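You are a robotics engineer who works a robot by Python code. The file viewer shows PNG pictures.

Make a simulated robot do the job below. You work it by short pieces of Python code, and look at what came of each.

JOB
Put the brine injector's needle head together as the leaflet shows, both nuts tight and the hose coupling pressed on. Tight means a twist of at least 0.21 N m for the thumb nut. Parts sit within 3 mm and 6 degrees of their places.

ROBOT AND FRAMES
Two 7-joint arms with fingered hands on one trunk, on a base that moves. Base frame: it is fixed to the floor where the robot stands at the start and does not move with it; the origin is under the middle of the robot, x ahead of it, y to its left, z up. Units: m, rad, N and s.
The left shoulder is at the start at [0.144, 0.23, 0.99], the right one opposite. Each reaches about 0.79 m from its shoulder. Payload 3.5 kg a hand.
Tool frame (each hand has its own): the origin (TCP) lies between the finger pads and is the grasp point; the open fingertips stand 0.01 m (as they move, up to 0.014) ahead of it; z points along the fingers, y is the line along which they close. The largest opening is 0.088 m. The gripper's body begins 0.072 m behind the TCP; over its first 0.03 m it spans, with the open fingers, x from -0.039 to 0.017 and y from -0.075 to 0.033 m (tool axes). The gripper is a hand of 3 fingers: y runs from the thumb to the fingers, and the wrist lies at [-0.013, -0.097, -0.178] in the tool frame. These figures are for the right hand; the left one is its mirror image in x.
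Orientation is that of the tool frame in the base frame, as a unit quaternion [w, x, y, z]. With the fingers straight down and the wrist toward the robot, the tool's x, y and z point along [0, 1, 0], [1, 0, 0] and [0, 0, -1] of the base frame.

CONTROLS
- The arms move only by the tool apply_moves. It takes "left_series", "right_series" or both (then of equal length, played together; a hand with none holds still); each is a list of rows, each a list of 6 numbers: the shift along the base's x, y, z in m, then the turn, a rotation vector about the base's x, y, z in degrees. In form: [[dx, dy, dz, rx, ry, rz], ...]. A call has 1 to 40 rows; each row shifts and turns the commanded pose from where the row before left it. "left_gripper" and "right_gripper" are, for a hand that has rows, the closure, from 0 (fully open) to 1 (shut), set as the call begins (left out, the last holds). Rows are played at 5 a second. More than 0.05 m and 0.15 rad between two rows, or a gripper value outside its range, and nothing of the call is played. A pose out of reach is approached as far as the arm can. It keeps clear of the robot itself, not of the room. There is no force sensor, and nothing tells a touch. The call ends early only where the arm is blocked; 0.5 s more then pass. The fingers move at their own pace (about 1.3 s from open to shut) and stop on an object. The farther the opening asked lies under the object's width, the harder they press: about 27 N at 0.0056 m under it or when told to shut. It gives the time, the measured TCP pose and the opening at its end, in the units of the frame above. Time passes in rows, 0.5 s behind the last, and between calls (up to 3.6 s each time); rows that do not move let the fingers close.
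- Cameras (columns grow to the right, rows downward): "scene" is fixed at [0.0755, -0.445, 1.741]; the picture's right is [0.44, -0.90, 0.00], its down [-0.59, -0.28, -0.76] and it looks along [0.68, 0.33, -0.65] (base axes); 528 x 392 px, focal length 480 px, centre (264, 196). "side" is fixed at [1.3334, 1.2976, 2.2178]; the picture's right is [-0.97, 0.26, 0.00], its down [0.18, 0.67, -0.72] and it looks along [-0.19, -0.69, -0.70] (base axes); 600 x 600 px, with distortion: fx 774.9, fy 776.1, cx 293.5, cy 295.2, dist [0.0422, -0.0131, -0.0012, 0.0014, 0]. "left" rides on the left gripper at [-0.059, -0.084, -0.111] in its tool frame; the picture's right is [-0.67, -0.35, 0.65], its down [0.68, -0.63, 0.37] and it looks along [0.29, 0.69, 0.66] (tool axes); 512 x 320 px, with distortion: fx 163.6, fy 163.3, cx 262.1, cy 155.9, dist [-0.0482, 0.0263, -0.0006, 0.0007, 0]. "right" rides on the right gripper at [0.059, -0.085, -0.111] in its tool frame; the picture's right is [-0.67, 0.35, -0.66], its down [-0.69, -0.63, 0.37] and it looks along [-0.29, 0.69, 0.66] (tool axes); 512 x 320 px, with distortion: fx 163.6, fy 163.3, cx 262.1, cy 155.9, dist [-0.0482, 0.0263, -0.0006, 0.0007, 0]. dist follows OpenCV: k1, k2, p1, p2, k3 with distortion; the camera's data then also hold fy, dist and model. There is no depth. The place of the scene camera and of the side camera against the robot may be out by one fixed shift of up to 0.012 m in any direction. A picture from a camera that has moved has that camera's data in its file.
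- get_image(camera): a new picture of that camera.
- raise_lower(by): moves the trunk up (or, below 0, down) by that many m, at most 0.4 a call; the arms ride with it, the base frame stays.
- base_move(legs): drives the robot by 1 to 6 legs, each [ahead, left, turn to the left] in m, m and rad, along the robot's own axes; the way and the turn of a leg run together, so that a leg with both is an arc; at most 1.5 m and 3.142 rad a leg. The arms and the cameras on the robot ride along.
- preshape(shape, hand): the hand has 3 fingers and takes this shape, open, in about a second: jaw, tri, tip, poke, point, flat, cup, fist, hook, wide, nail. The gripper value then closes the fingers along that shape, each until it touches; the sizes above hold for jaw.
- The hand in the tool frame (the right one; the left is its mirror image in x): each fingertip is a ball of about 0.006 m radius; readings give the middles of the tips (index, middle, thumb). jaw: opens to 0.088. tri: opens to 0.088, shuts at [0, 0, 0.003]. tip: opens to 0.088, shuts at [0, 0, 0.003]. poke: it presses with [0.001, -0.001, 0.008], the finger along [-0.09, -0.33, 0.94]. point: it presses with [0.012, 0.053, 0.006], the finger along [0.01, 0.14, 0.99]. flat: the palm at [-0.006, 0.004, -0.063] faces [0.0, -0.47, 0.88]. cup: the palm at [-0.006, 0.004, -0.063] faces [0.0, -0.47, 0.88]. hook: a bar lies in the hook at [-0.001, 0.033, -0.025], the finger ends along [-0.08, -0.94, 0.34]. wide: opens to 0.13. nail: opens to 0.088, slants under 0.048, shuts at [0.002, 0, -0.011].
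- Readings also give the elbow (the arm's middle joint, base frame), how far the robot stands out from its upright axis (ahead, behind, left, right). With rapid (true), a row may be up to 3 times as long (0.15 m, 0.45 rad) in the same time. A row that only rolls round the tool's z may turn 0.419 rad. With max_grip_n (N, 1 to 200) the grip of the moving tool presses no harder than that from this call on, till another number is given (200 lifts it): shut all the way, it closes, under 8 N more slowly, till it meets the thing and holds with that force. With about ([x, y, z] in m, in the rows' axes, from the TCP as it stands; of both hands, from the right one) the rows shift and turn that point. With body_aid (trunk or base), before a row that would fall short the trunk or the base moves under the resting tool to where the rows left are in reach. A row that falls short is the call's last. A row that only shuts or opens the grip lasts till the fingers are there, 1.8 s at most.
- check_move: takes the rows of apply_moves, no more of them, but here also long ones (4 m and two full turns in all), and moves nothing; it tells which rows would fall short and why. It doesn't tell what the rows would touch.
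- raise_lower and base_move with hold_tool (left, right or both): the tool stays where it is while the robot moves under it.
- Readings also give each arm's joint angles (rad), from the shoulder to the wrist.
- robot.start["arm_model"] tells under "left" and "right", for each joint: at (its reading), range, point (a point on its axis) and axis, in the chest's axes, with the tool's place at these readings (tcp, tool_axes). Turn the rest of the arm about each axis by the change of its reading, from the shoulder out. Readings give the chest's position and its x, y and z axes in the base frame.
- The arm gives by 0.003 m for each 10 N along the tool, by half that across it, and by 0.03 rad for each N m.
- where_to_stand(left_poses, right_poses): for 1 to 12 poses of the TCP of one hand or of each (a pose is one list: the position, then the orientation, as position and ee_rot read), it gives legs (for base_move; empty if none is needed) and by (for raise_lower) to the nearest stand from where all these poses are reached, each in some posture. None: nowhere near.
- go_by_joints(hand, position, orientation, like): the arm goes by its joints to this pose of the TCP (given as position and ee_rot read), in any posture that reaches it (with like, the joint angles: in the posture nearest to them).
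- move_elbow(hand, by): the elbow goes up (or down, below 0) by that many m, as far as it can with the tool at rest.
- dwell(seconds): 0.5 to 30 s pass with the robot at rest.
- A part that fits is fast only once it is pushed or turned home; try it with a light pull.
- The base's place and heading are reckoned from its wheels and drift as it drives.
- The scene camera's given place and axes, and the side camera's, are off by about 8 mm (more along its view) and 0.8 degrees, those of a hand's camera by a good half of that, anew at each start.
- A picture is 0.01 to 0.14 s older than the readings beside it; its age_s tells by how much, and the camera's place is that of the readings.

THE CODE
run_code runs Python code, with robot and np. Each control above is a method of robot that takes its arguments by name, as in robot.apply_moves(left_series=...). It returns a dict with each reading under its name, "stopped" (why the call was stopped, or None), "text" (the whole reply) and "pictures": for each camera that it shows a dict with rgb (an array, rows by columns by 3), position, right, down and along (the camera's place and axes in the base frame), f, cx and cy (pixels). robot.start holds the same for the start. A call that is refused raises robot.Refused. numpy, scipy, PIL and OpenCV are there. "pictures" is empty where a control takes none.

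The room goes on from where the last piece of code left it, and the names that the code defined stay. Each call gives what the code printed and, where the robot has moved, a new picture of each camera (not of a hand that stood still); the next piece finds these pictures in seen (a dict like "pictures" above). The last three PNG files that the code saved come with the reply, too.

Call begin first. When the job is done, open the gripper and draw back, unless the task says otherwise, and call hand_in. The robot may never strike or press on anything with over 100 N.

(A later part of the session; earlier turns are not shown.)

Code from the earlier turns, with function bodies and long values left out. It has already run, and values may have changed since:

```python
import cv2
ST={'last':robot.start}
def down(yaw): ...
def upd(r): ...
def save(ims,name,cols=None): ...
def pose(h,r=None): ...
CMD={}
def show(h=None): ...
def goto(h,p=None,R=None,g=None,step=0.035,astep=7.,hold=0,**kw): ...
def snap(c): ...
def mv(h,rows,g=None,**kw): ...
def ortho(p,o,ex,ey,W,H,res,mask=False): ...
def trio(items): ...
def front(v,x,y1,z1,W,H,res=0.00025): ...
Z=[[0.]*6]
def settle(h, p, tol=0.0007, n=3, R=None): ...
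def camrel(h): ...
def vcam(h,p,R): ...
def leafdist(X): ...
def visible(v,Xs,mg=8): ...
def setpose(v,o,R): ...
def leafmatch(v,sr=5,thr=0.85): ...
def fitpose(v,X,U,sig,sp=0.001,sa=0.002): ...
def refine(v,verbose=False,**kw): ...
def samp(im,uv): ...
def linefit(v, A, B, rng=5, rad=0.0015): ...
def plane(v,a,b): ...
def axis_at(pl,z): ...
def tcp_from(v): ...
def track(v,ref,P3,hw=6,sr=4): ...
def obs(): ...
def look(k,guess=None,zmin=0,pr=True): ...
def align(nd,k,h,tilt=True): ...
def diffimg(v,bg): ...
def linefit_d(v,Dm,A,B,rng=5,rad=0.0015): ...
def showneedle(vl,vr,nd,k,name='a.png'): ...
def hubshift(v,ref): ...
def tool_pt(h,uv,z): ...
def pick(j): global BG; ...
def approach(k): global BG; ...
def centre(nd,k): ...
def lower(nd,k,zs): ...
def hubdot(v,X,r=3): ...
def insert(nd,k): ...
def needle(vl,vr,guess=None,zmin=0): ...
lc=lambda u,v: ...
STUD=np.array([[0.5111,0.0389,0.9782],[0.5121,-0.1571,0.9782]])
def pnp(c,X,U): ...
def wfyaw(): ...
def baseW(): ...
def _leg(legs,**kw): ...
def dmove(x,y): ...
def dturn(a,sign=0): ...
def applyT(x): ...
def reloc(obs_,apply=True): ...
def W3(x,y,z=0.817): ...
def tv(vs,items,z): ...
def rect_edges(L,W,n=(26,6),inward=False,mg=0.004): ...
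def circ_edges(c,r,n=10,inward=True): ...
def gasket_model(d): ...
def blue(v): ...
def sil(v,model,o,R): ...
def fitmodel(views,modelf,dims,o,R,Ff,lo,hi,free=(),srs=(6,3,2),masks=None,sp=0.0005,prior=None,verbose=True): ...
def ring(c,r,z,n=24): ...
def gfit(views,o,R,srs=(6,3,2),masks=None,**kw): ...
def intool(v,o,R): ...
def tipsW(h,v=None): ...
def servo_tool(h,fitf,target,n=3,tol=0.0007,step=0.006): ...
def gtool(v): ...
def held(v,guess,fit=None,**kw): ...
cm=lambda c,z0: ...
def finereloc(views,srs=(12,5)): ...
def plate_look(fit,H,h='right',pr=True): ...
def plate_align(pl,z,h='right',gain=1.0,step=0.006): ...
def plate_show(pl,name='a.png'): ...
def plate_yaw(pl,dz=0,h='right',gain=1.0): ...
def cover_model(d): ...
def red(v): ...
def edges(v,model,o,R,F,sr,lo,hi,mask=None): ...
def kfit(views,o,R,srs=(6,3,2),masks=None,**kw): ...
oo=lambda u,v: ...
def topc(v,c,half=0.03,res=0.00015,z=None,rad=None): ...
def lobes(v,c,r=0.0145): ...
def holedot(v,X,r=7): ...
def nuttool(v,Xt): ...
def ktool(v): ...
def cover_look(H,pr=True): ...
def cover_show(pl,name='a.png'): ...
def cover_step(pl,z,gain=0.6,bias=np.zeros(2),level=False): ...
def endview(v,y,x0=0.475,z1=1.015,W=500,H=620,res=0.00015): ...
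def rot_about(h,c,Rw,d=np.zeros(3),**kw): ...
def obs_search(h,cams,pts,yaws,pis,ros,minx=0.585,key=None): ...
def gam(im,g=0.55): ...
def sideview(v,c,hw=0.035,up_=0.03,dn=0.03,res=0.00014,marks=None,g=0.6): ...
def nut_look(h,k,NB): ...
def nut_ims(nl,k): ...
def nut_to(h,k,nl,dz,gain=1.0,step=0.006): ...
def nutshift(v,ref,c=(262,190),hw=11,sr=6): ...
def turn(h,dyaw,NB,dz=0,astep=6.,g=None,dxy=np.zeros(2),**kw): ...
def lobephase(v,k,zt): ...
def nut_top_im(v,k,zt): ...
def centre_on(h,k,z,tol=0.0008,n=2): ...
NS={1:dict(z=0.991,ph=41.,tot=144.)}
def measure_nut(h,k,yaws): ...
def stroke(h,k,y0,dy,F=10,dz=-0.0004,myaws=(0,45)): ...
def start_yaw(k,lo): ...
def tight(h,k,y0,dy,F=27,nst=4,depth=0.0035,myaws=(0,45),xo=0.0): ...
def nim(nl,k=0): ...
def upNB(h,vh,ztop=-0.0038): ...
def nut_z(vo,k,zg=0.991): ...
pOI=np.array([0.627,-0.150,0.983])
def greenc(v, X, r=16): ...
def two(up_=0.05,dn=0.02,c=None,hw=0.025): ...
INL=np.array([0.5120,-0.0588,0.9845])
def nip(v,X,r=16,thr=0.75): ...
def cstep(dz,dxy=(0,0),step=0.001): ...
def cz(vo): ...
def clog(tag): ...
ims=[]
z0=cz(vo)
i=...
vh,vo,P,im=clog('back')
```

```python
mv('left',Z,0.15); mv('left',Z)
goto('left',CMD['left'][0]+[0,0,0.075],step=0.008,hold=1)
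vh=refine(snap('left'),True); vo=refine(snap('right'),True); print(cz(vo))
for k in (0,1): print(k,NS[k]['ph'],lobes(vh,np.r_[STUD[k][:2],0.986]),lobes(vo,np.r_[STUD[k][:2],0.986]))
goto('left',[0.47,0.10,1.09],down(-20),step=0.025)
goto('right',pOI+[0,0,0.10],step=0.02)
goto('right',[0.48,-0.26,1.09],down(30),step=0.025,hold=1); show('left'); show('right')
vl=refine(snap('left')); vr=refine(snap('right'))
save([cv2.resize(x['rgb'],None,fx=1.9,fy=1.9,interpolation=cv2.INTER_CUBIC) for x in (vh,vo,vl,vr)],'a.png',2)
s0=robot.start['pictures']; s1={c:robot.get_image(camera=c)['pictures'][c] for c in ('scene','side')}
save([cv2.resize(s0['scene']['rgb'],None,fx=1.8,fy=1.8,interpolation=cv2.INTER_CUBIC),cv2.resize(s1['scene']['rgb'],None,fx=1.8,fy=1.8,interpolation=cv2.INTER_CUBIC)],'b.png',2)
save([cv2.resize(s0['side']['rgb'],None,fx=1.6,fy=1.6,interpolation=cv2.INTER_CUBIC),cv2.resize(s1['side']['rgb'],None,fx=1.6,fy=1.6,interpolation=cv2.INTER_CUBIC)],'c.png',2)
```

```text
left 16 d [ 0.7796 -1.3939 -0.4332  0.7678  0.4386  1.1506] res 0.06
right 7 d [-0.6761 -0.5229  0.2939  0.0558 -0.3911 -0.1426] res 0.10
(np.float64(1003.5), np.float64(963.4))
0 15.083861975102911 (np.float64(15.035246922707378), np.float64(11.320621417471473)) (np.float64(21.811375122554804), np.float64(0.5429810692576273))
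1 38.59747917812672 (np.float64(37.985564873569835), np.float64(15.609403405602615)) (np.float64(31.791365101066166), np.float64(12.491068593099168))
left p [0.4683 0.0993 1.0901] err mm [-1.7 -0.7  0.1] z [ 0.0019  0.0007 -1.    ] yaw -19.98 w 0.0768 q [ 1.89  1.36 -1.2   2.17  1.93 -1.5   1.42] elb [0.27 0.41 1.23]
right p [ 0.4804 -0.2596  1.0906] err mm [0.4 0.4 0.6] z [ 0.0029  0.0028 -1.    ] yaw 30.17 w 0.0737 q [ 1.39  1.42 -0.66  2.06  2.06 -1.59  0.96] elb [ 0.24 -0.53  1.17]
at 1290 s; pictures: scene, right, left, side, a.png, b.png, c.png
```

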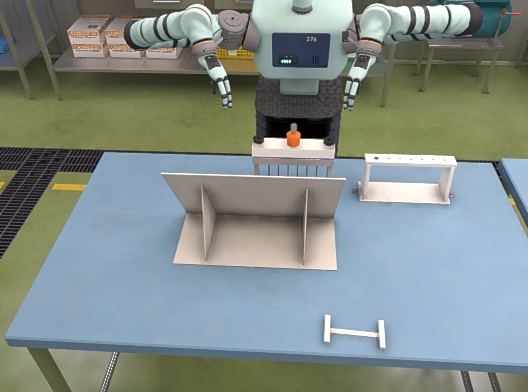

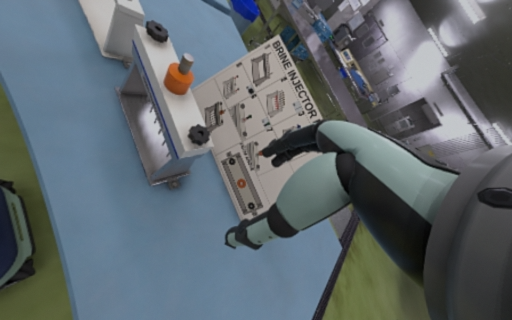

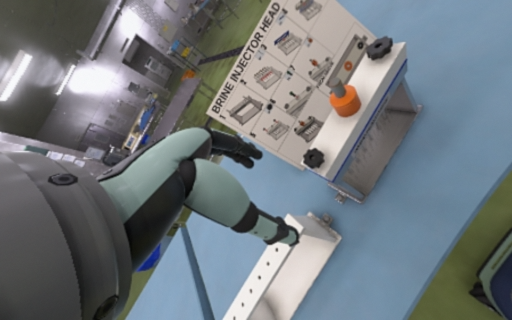

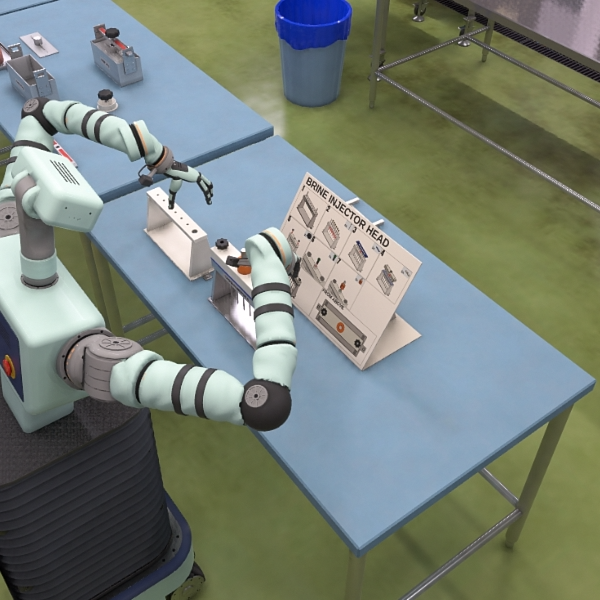

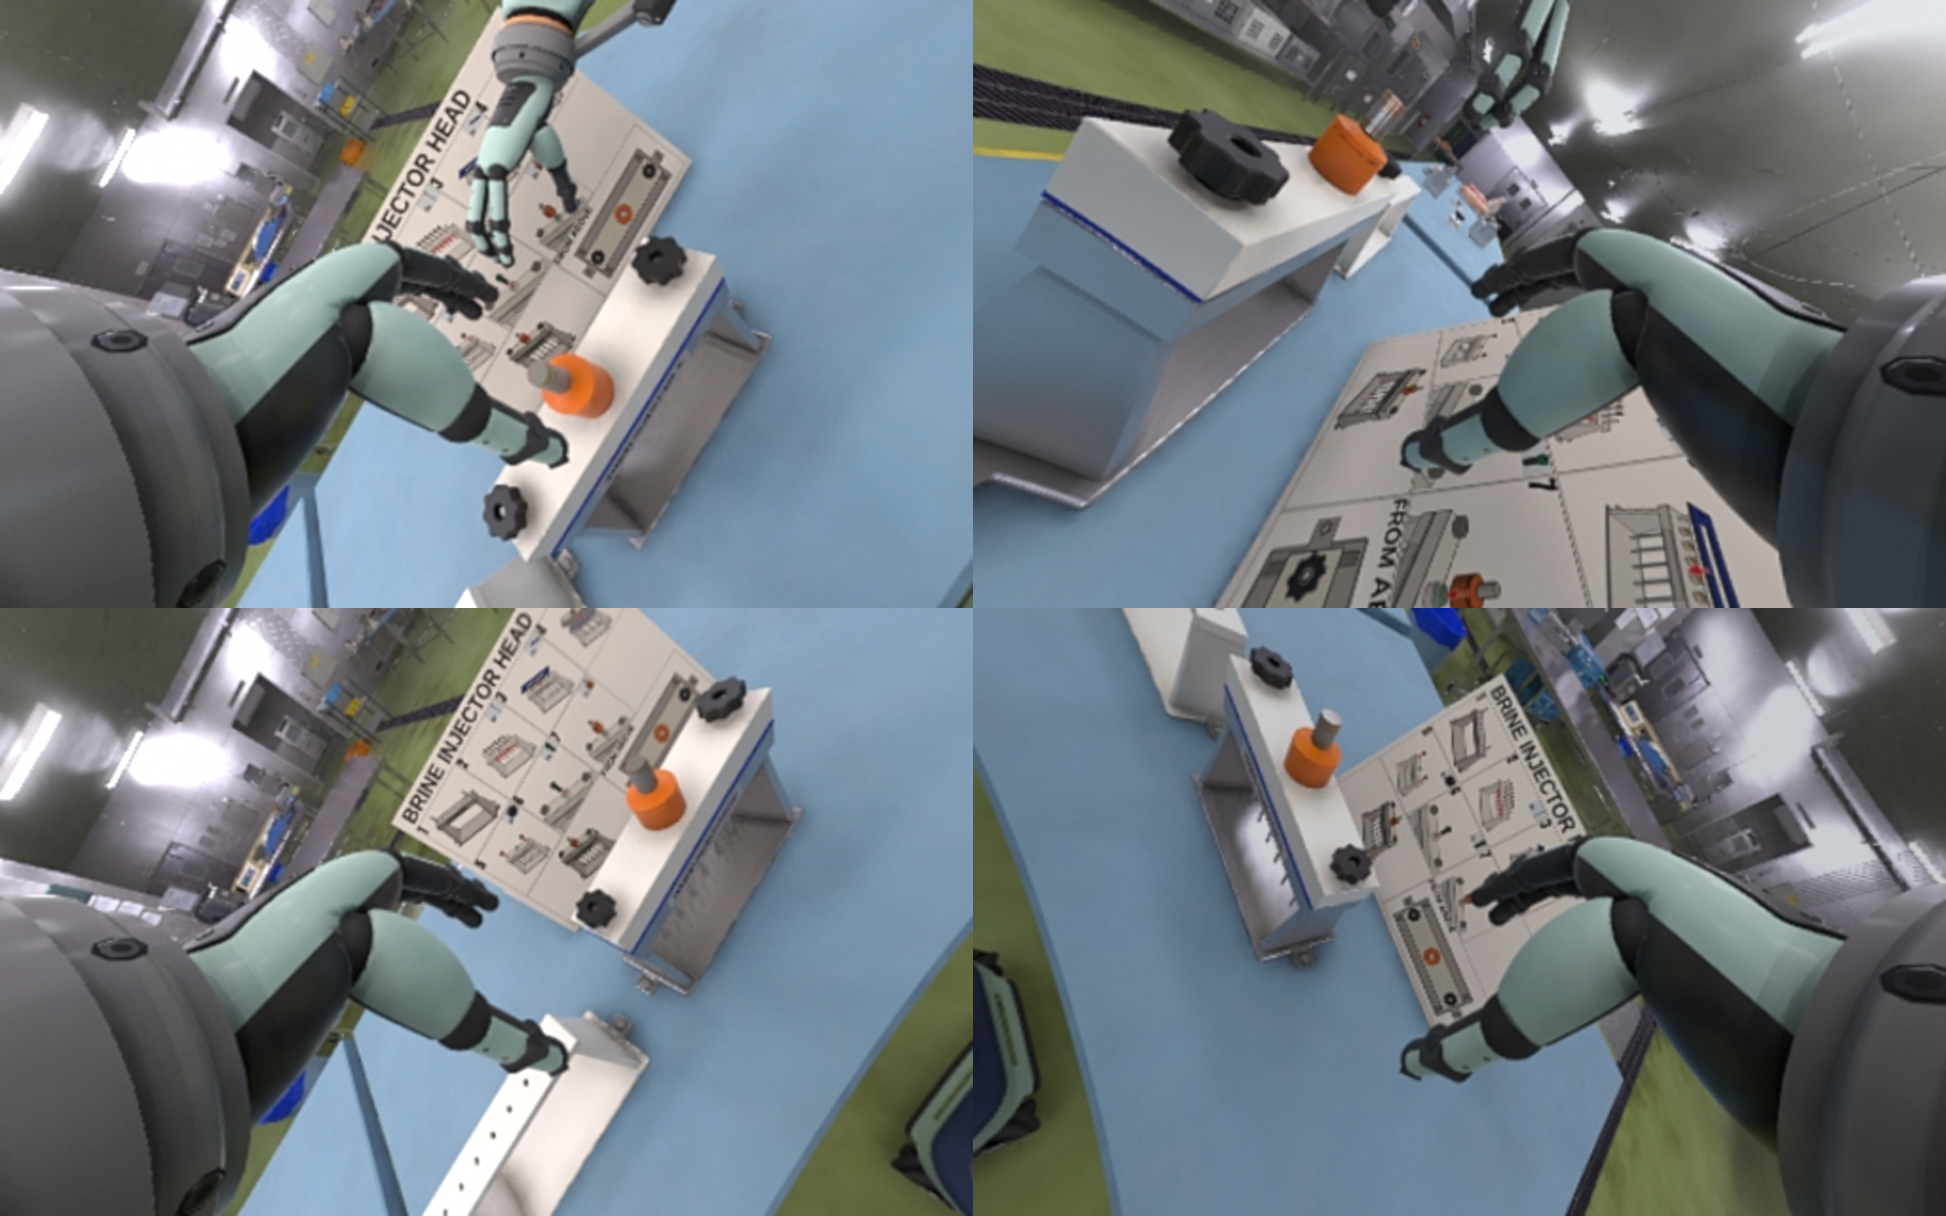

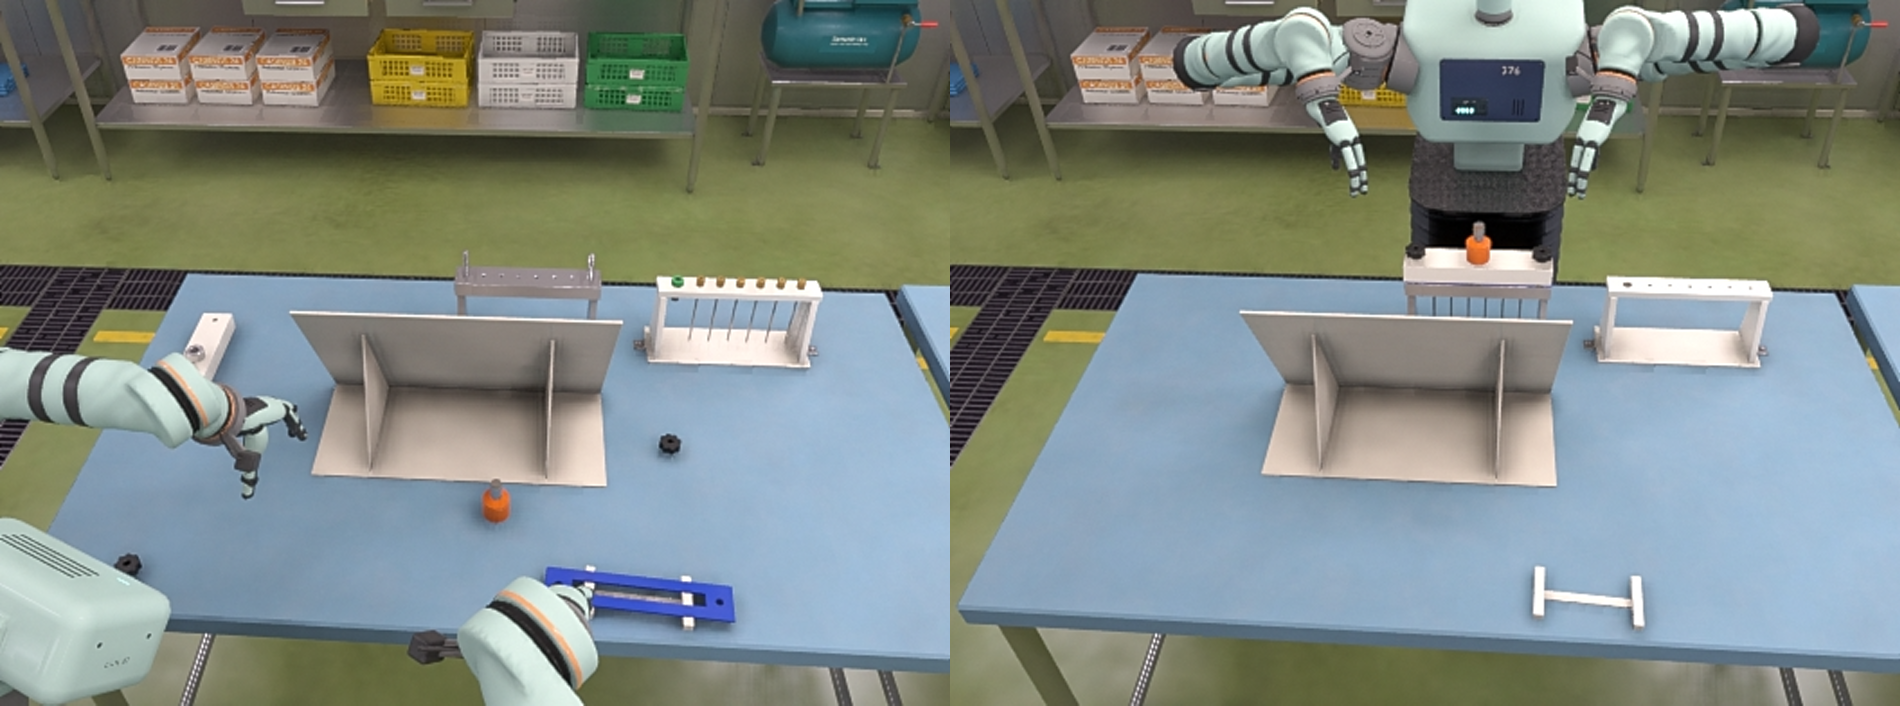

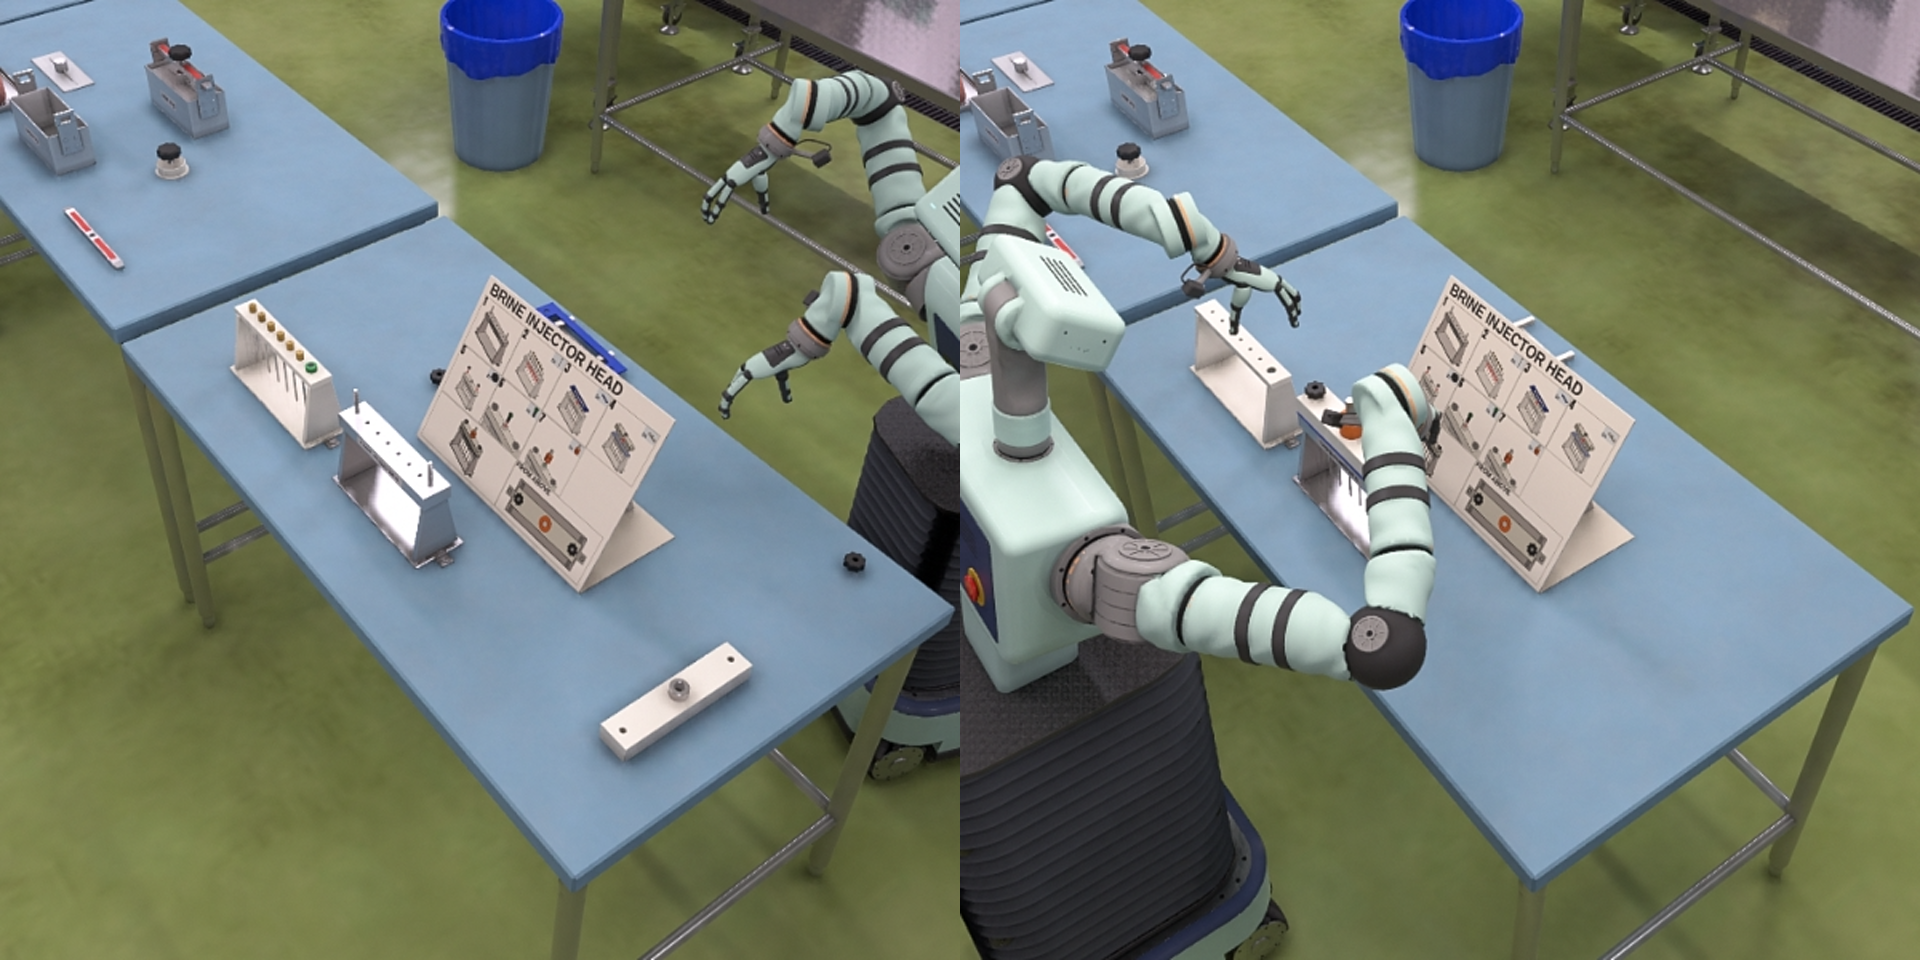

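```python
goto('left',[0.46,0.25,1.12],down(-10),g=0.0,step=0.03,hold=1)
goto('right',[0.46,-0.36,1.12],down(15),g=0.0,step=0.03,hold=1)
upd(robot.dwell(seconds=3)); show('left'); show('right')
s1={c:robot.get_image(camera=c)['pictures'][c] for c in ('scene','side')}
save([cv2.resize(s1['scene']['rgb'][110:200,235:355],None,fx=7,fy=7,interpolation=cv2.INTER_CUBIC),cv2.resize(s1['side']['rgb'][225:360,190:310],None,fx=6,fy=6,interpolation=cv2.INTER_CUBIC)],'a.png',2)
```

```text
left p [0.4598 0.2487 1.119 ] err mm [-0.2 -1.3 -1. ] z [ 0.0026 -0.001  -1.    ] yaw -9.99 w 0.0827 q [ 1.8   1.78 -1.14  2.12  2.1  -1.49  1.11] elb [0.15 0.47 1.23]
right p [ 0.4623 -0.3602  1.1216] err mm [ 2.3 -0.2  1.6] z [ 0.004 -0.002 -1.   ] yaw 15.34 w 0.0878 q [ 1.29  1.75 -0.59  2.03  2.17 -1.54  0.93] elb [ 0.15 -0.56  1.2 ]
at 1296 s; pictures: scene, right, left, side, a.png
```

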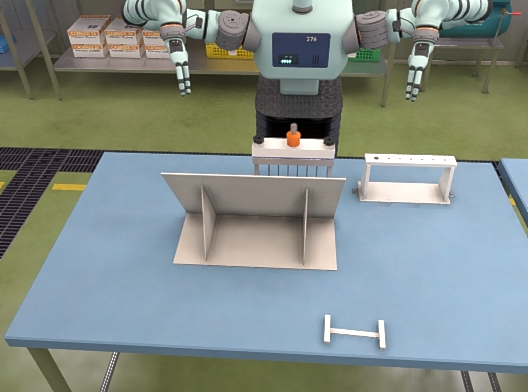

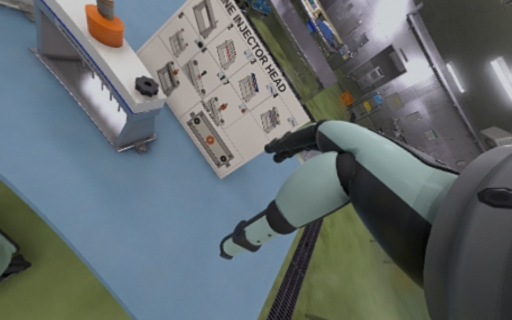

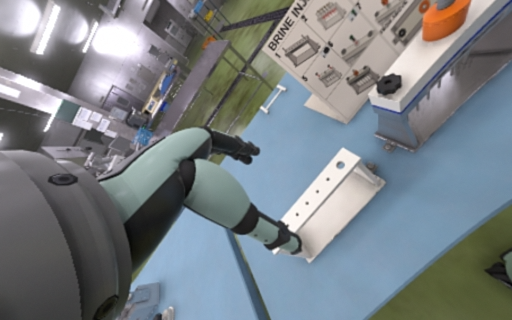

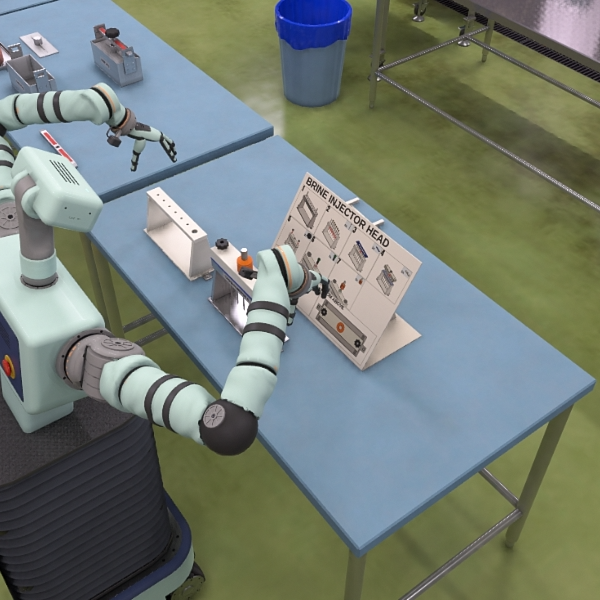

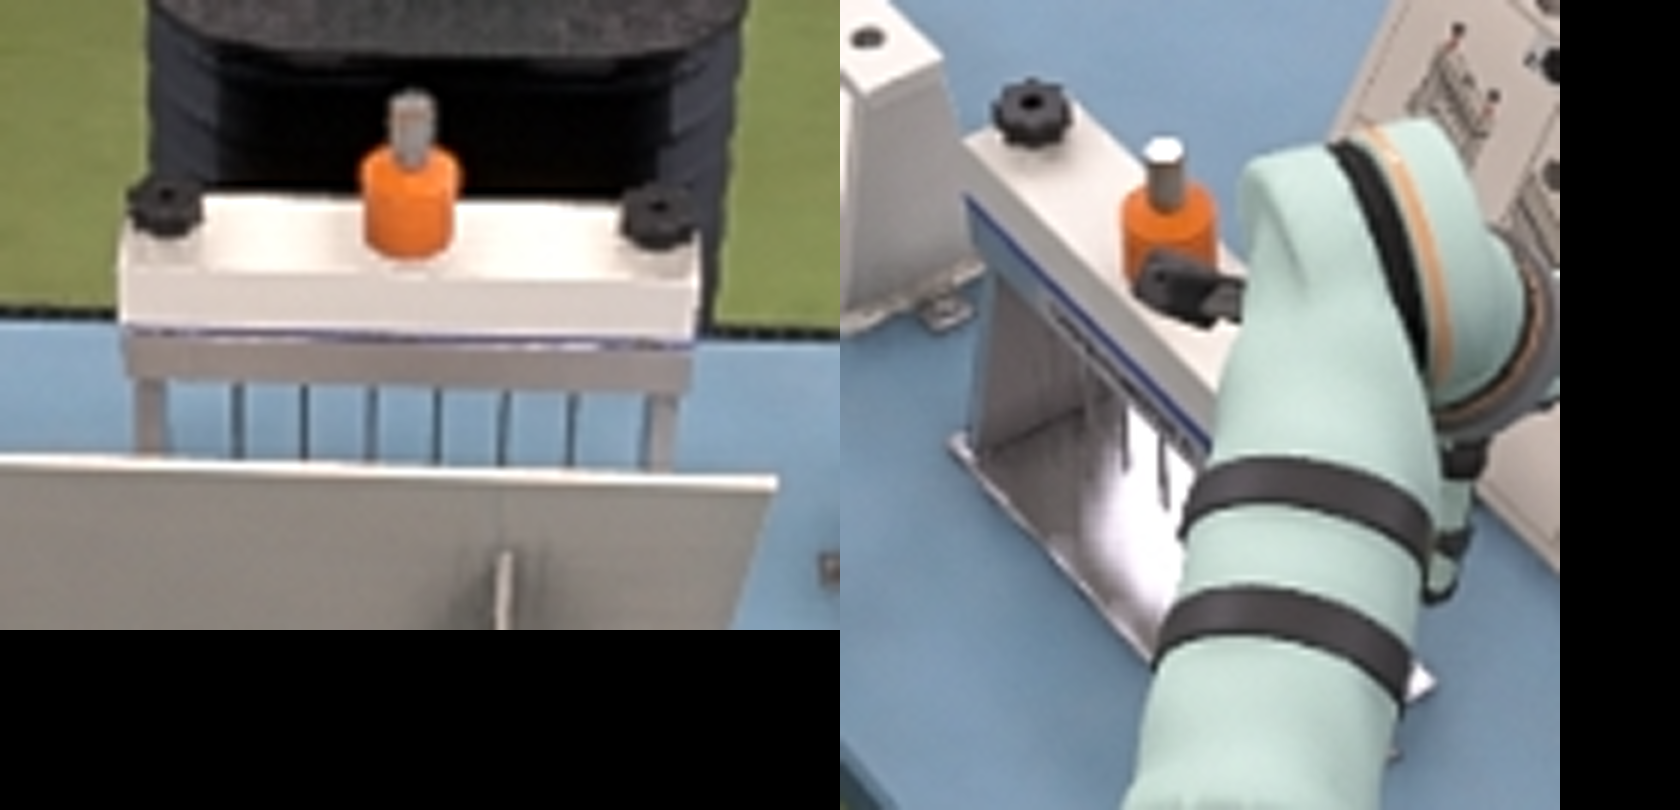

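Request:
hand_in()

```text
Handed in.
```

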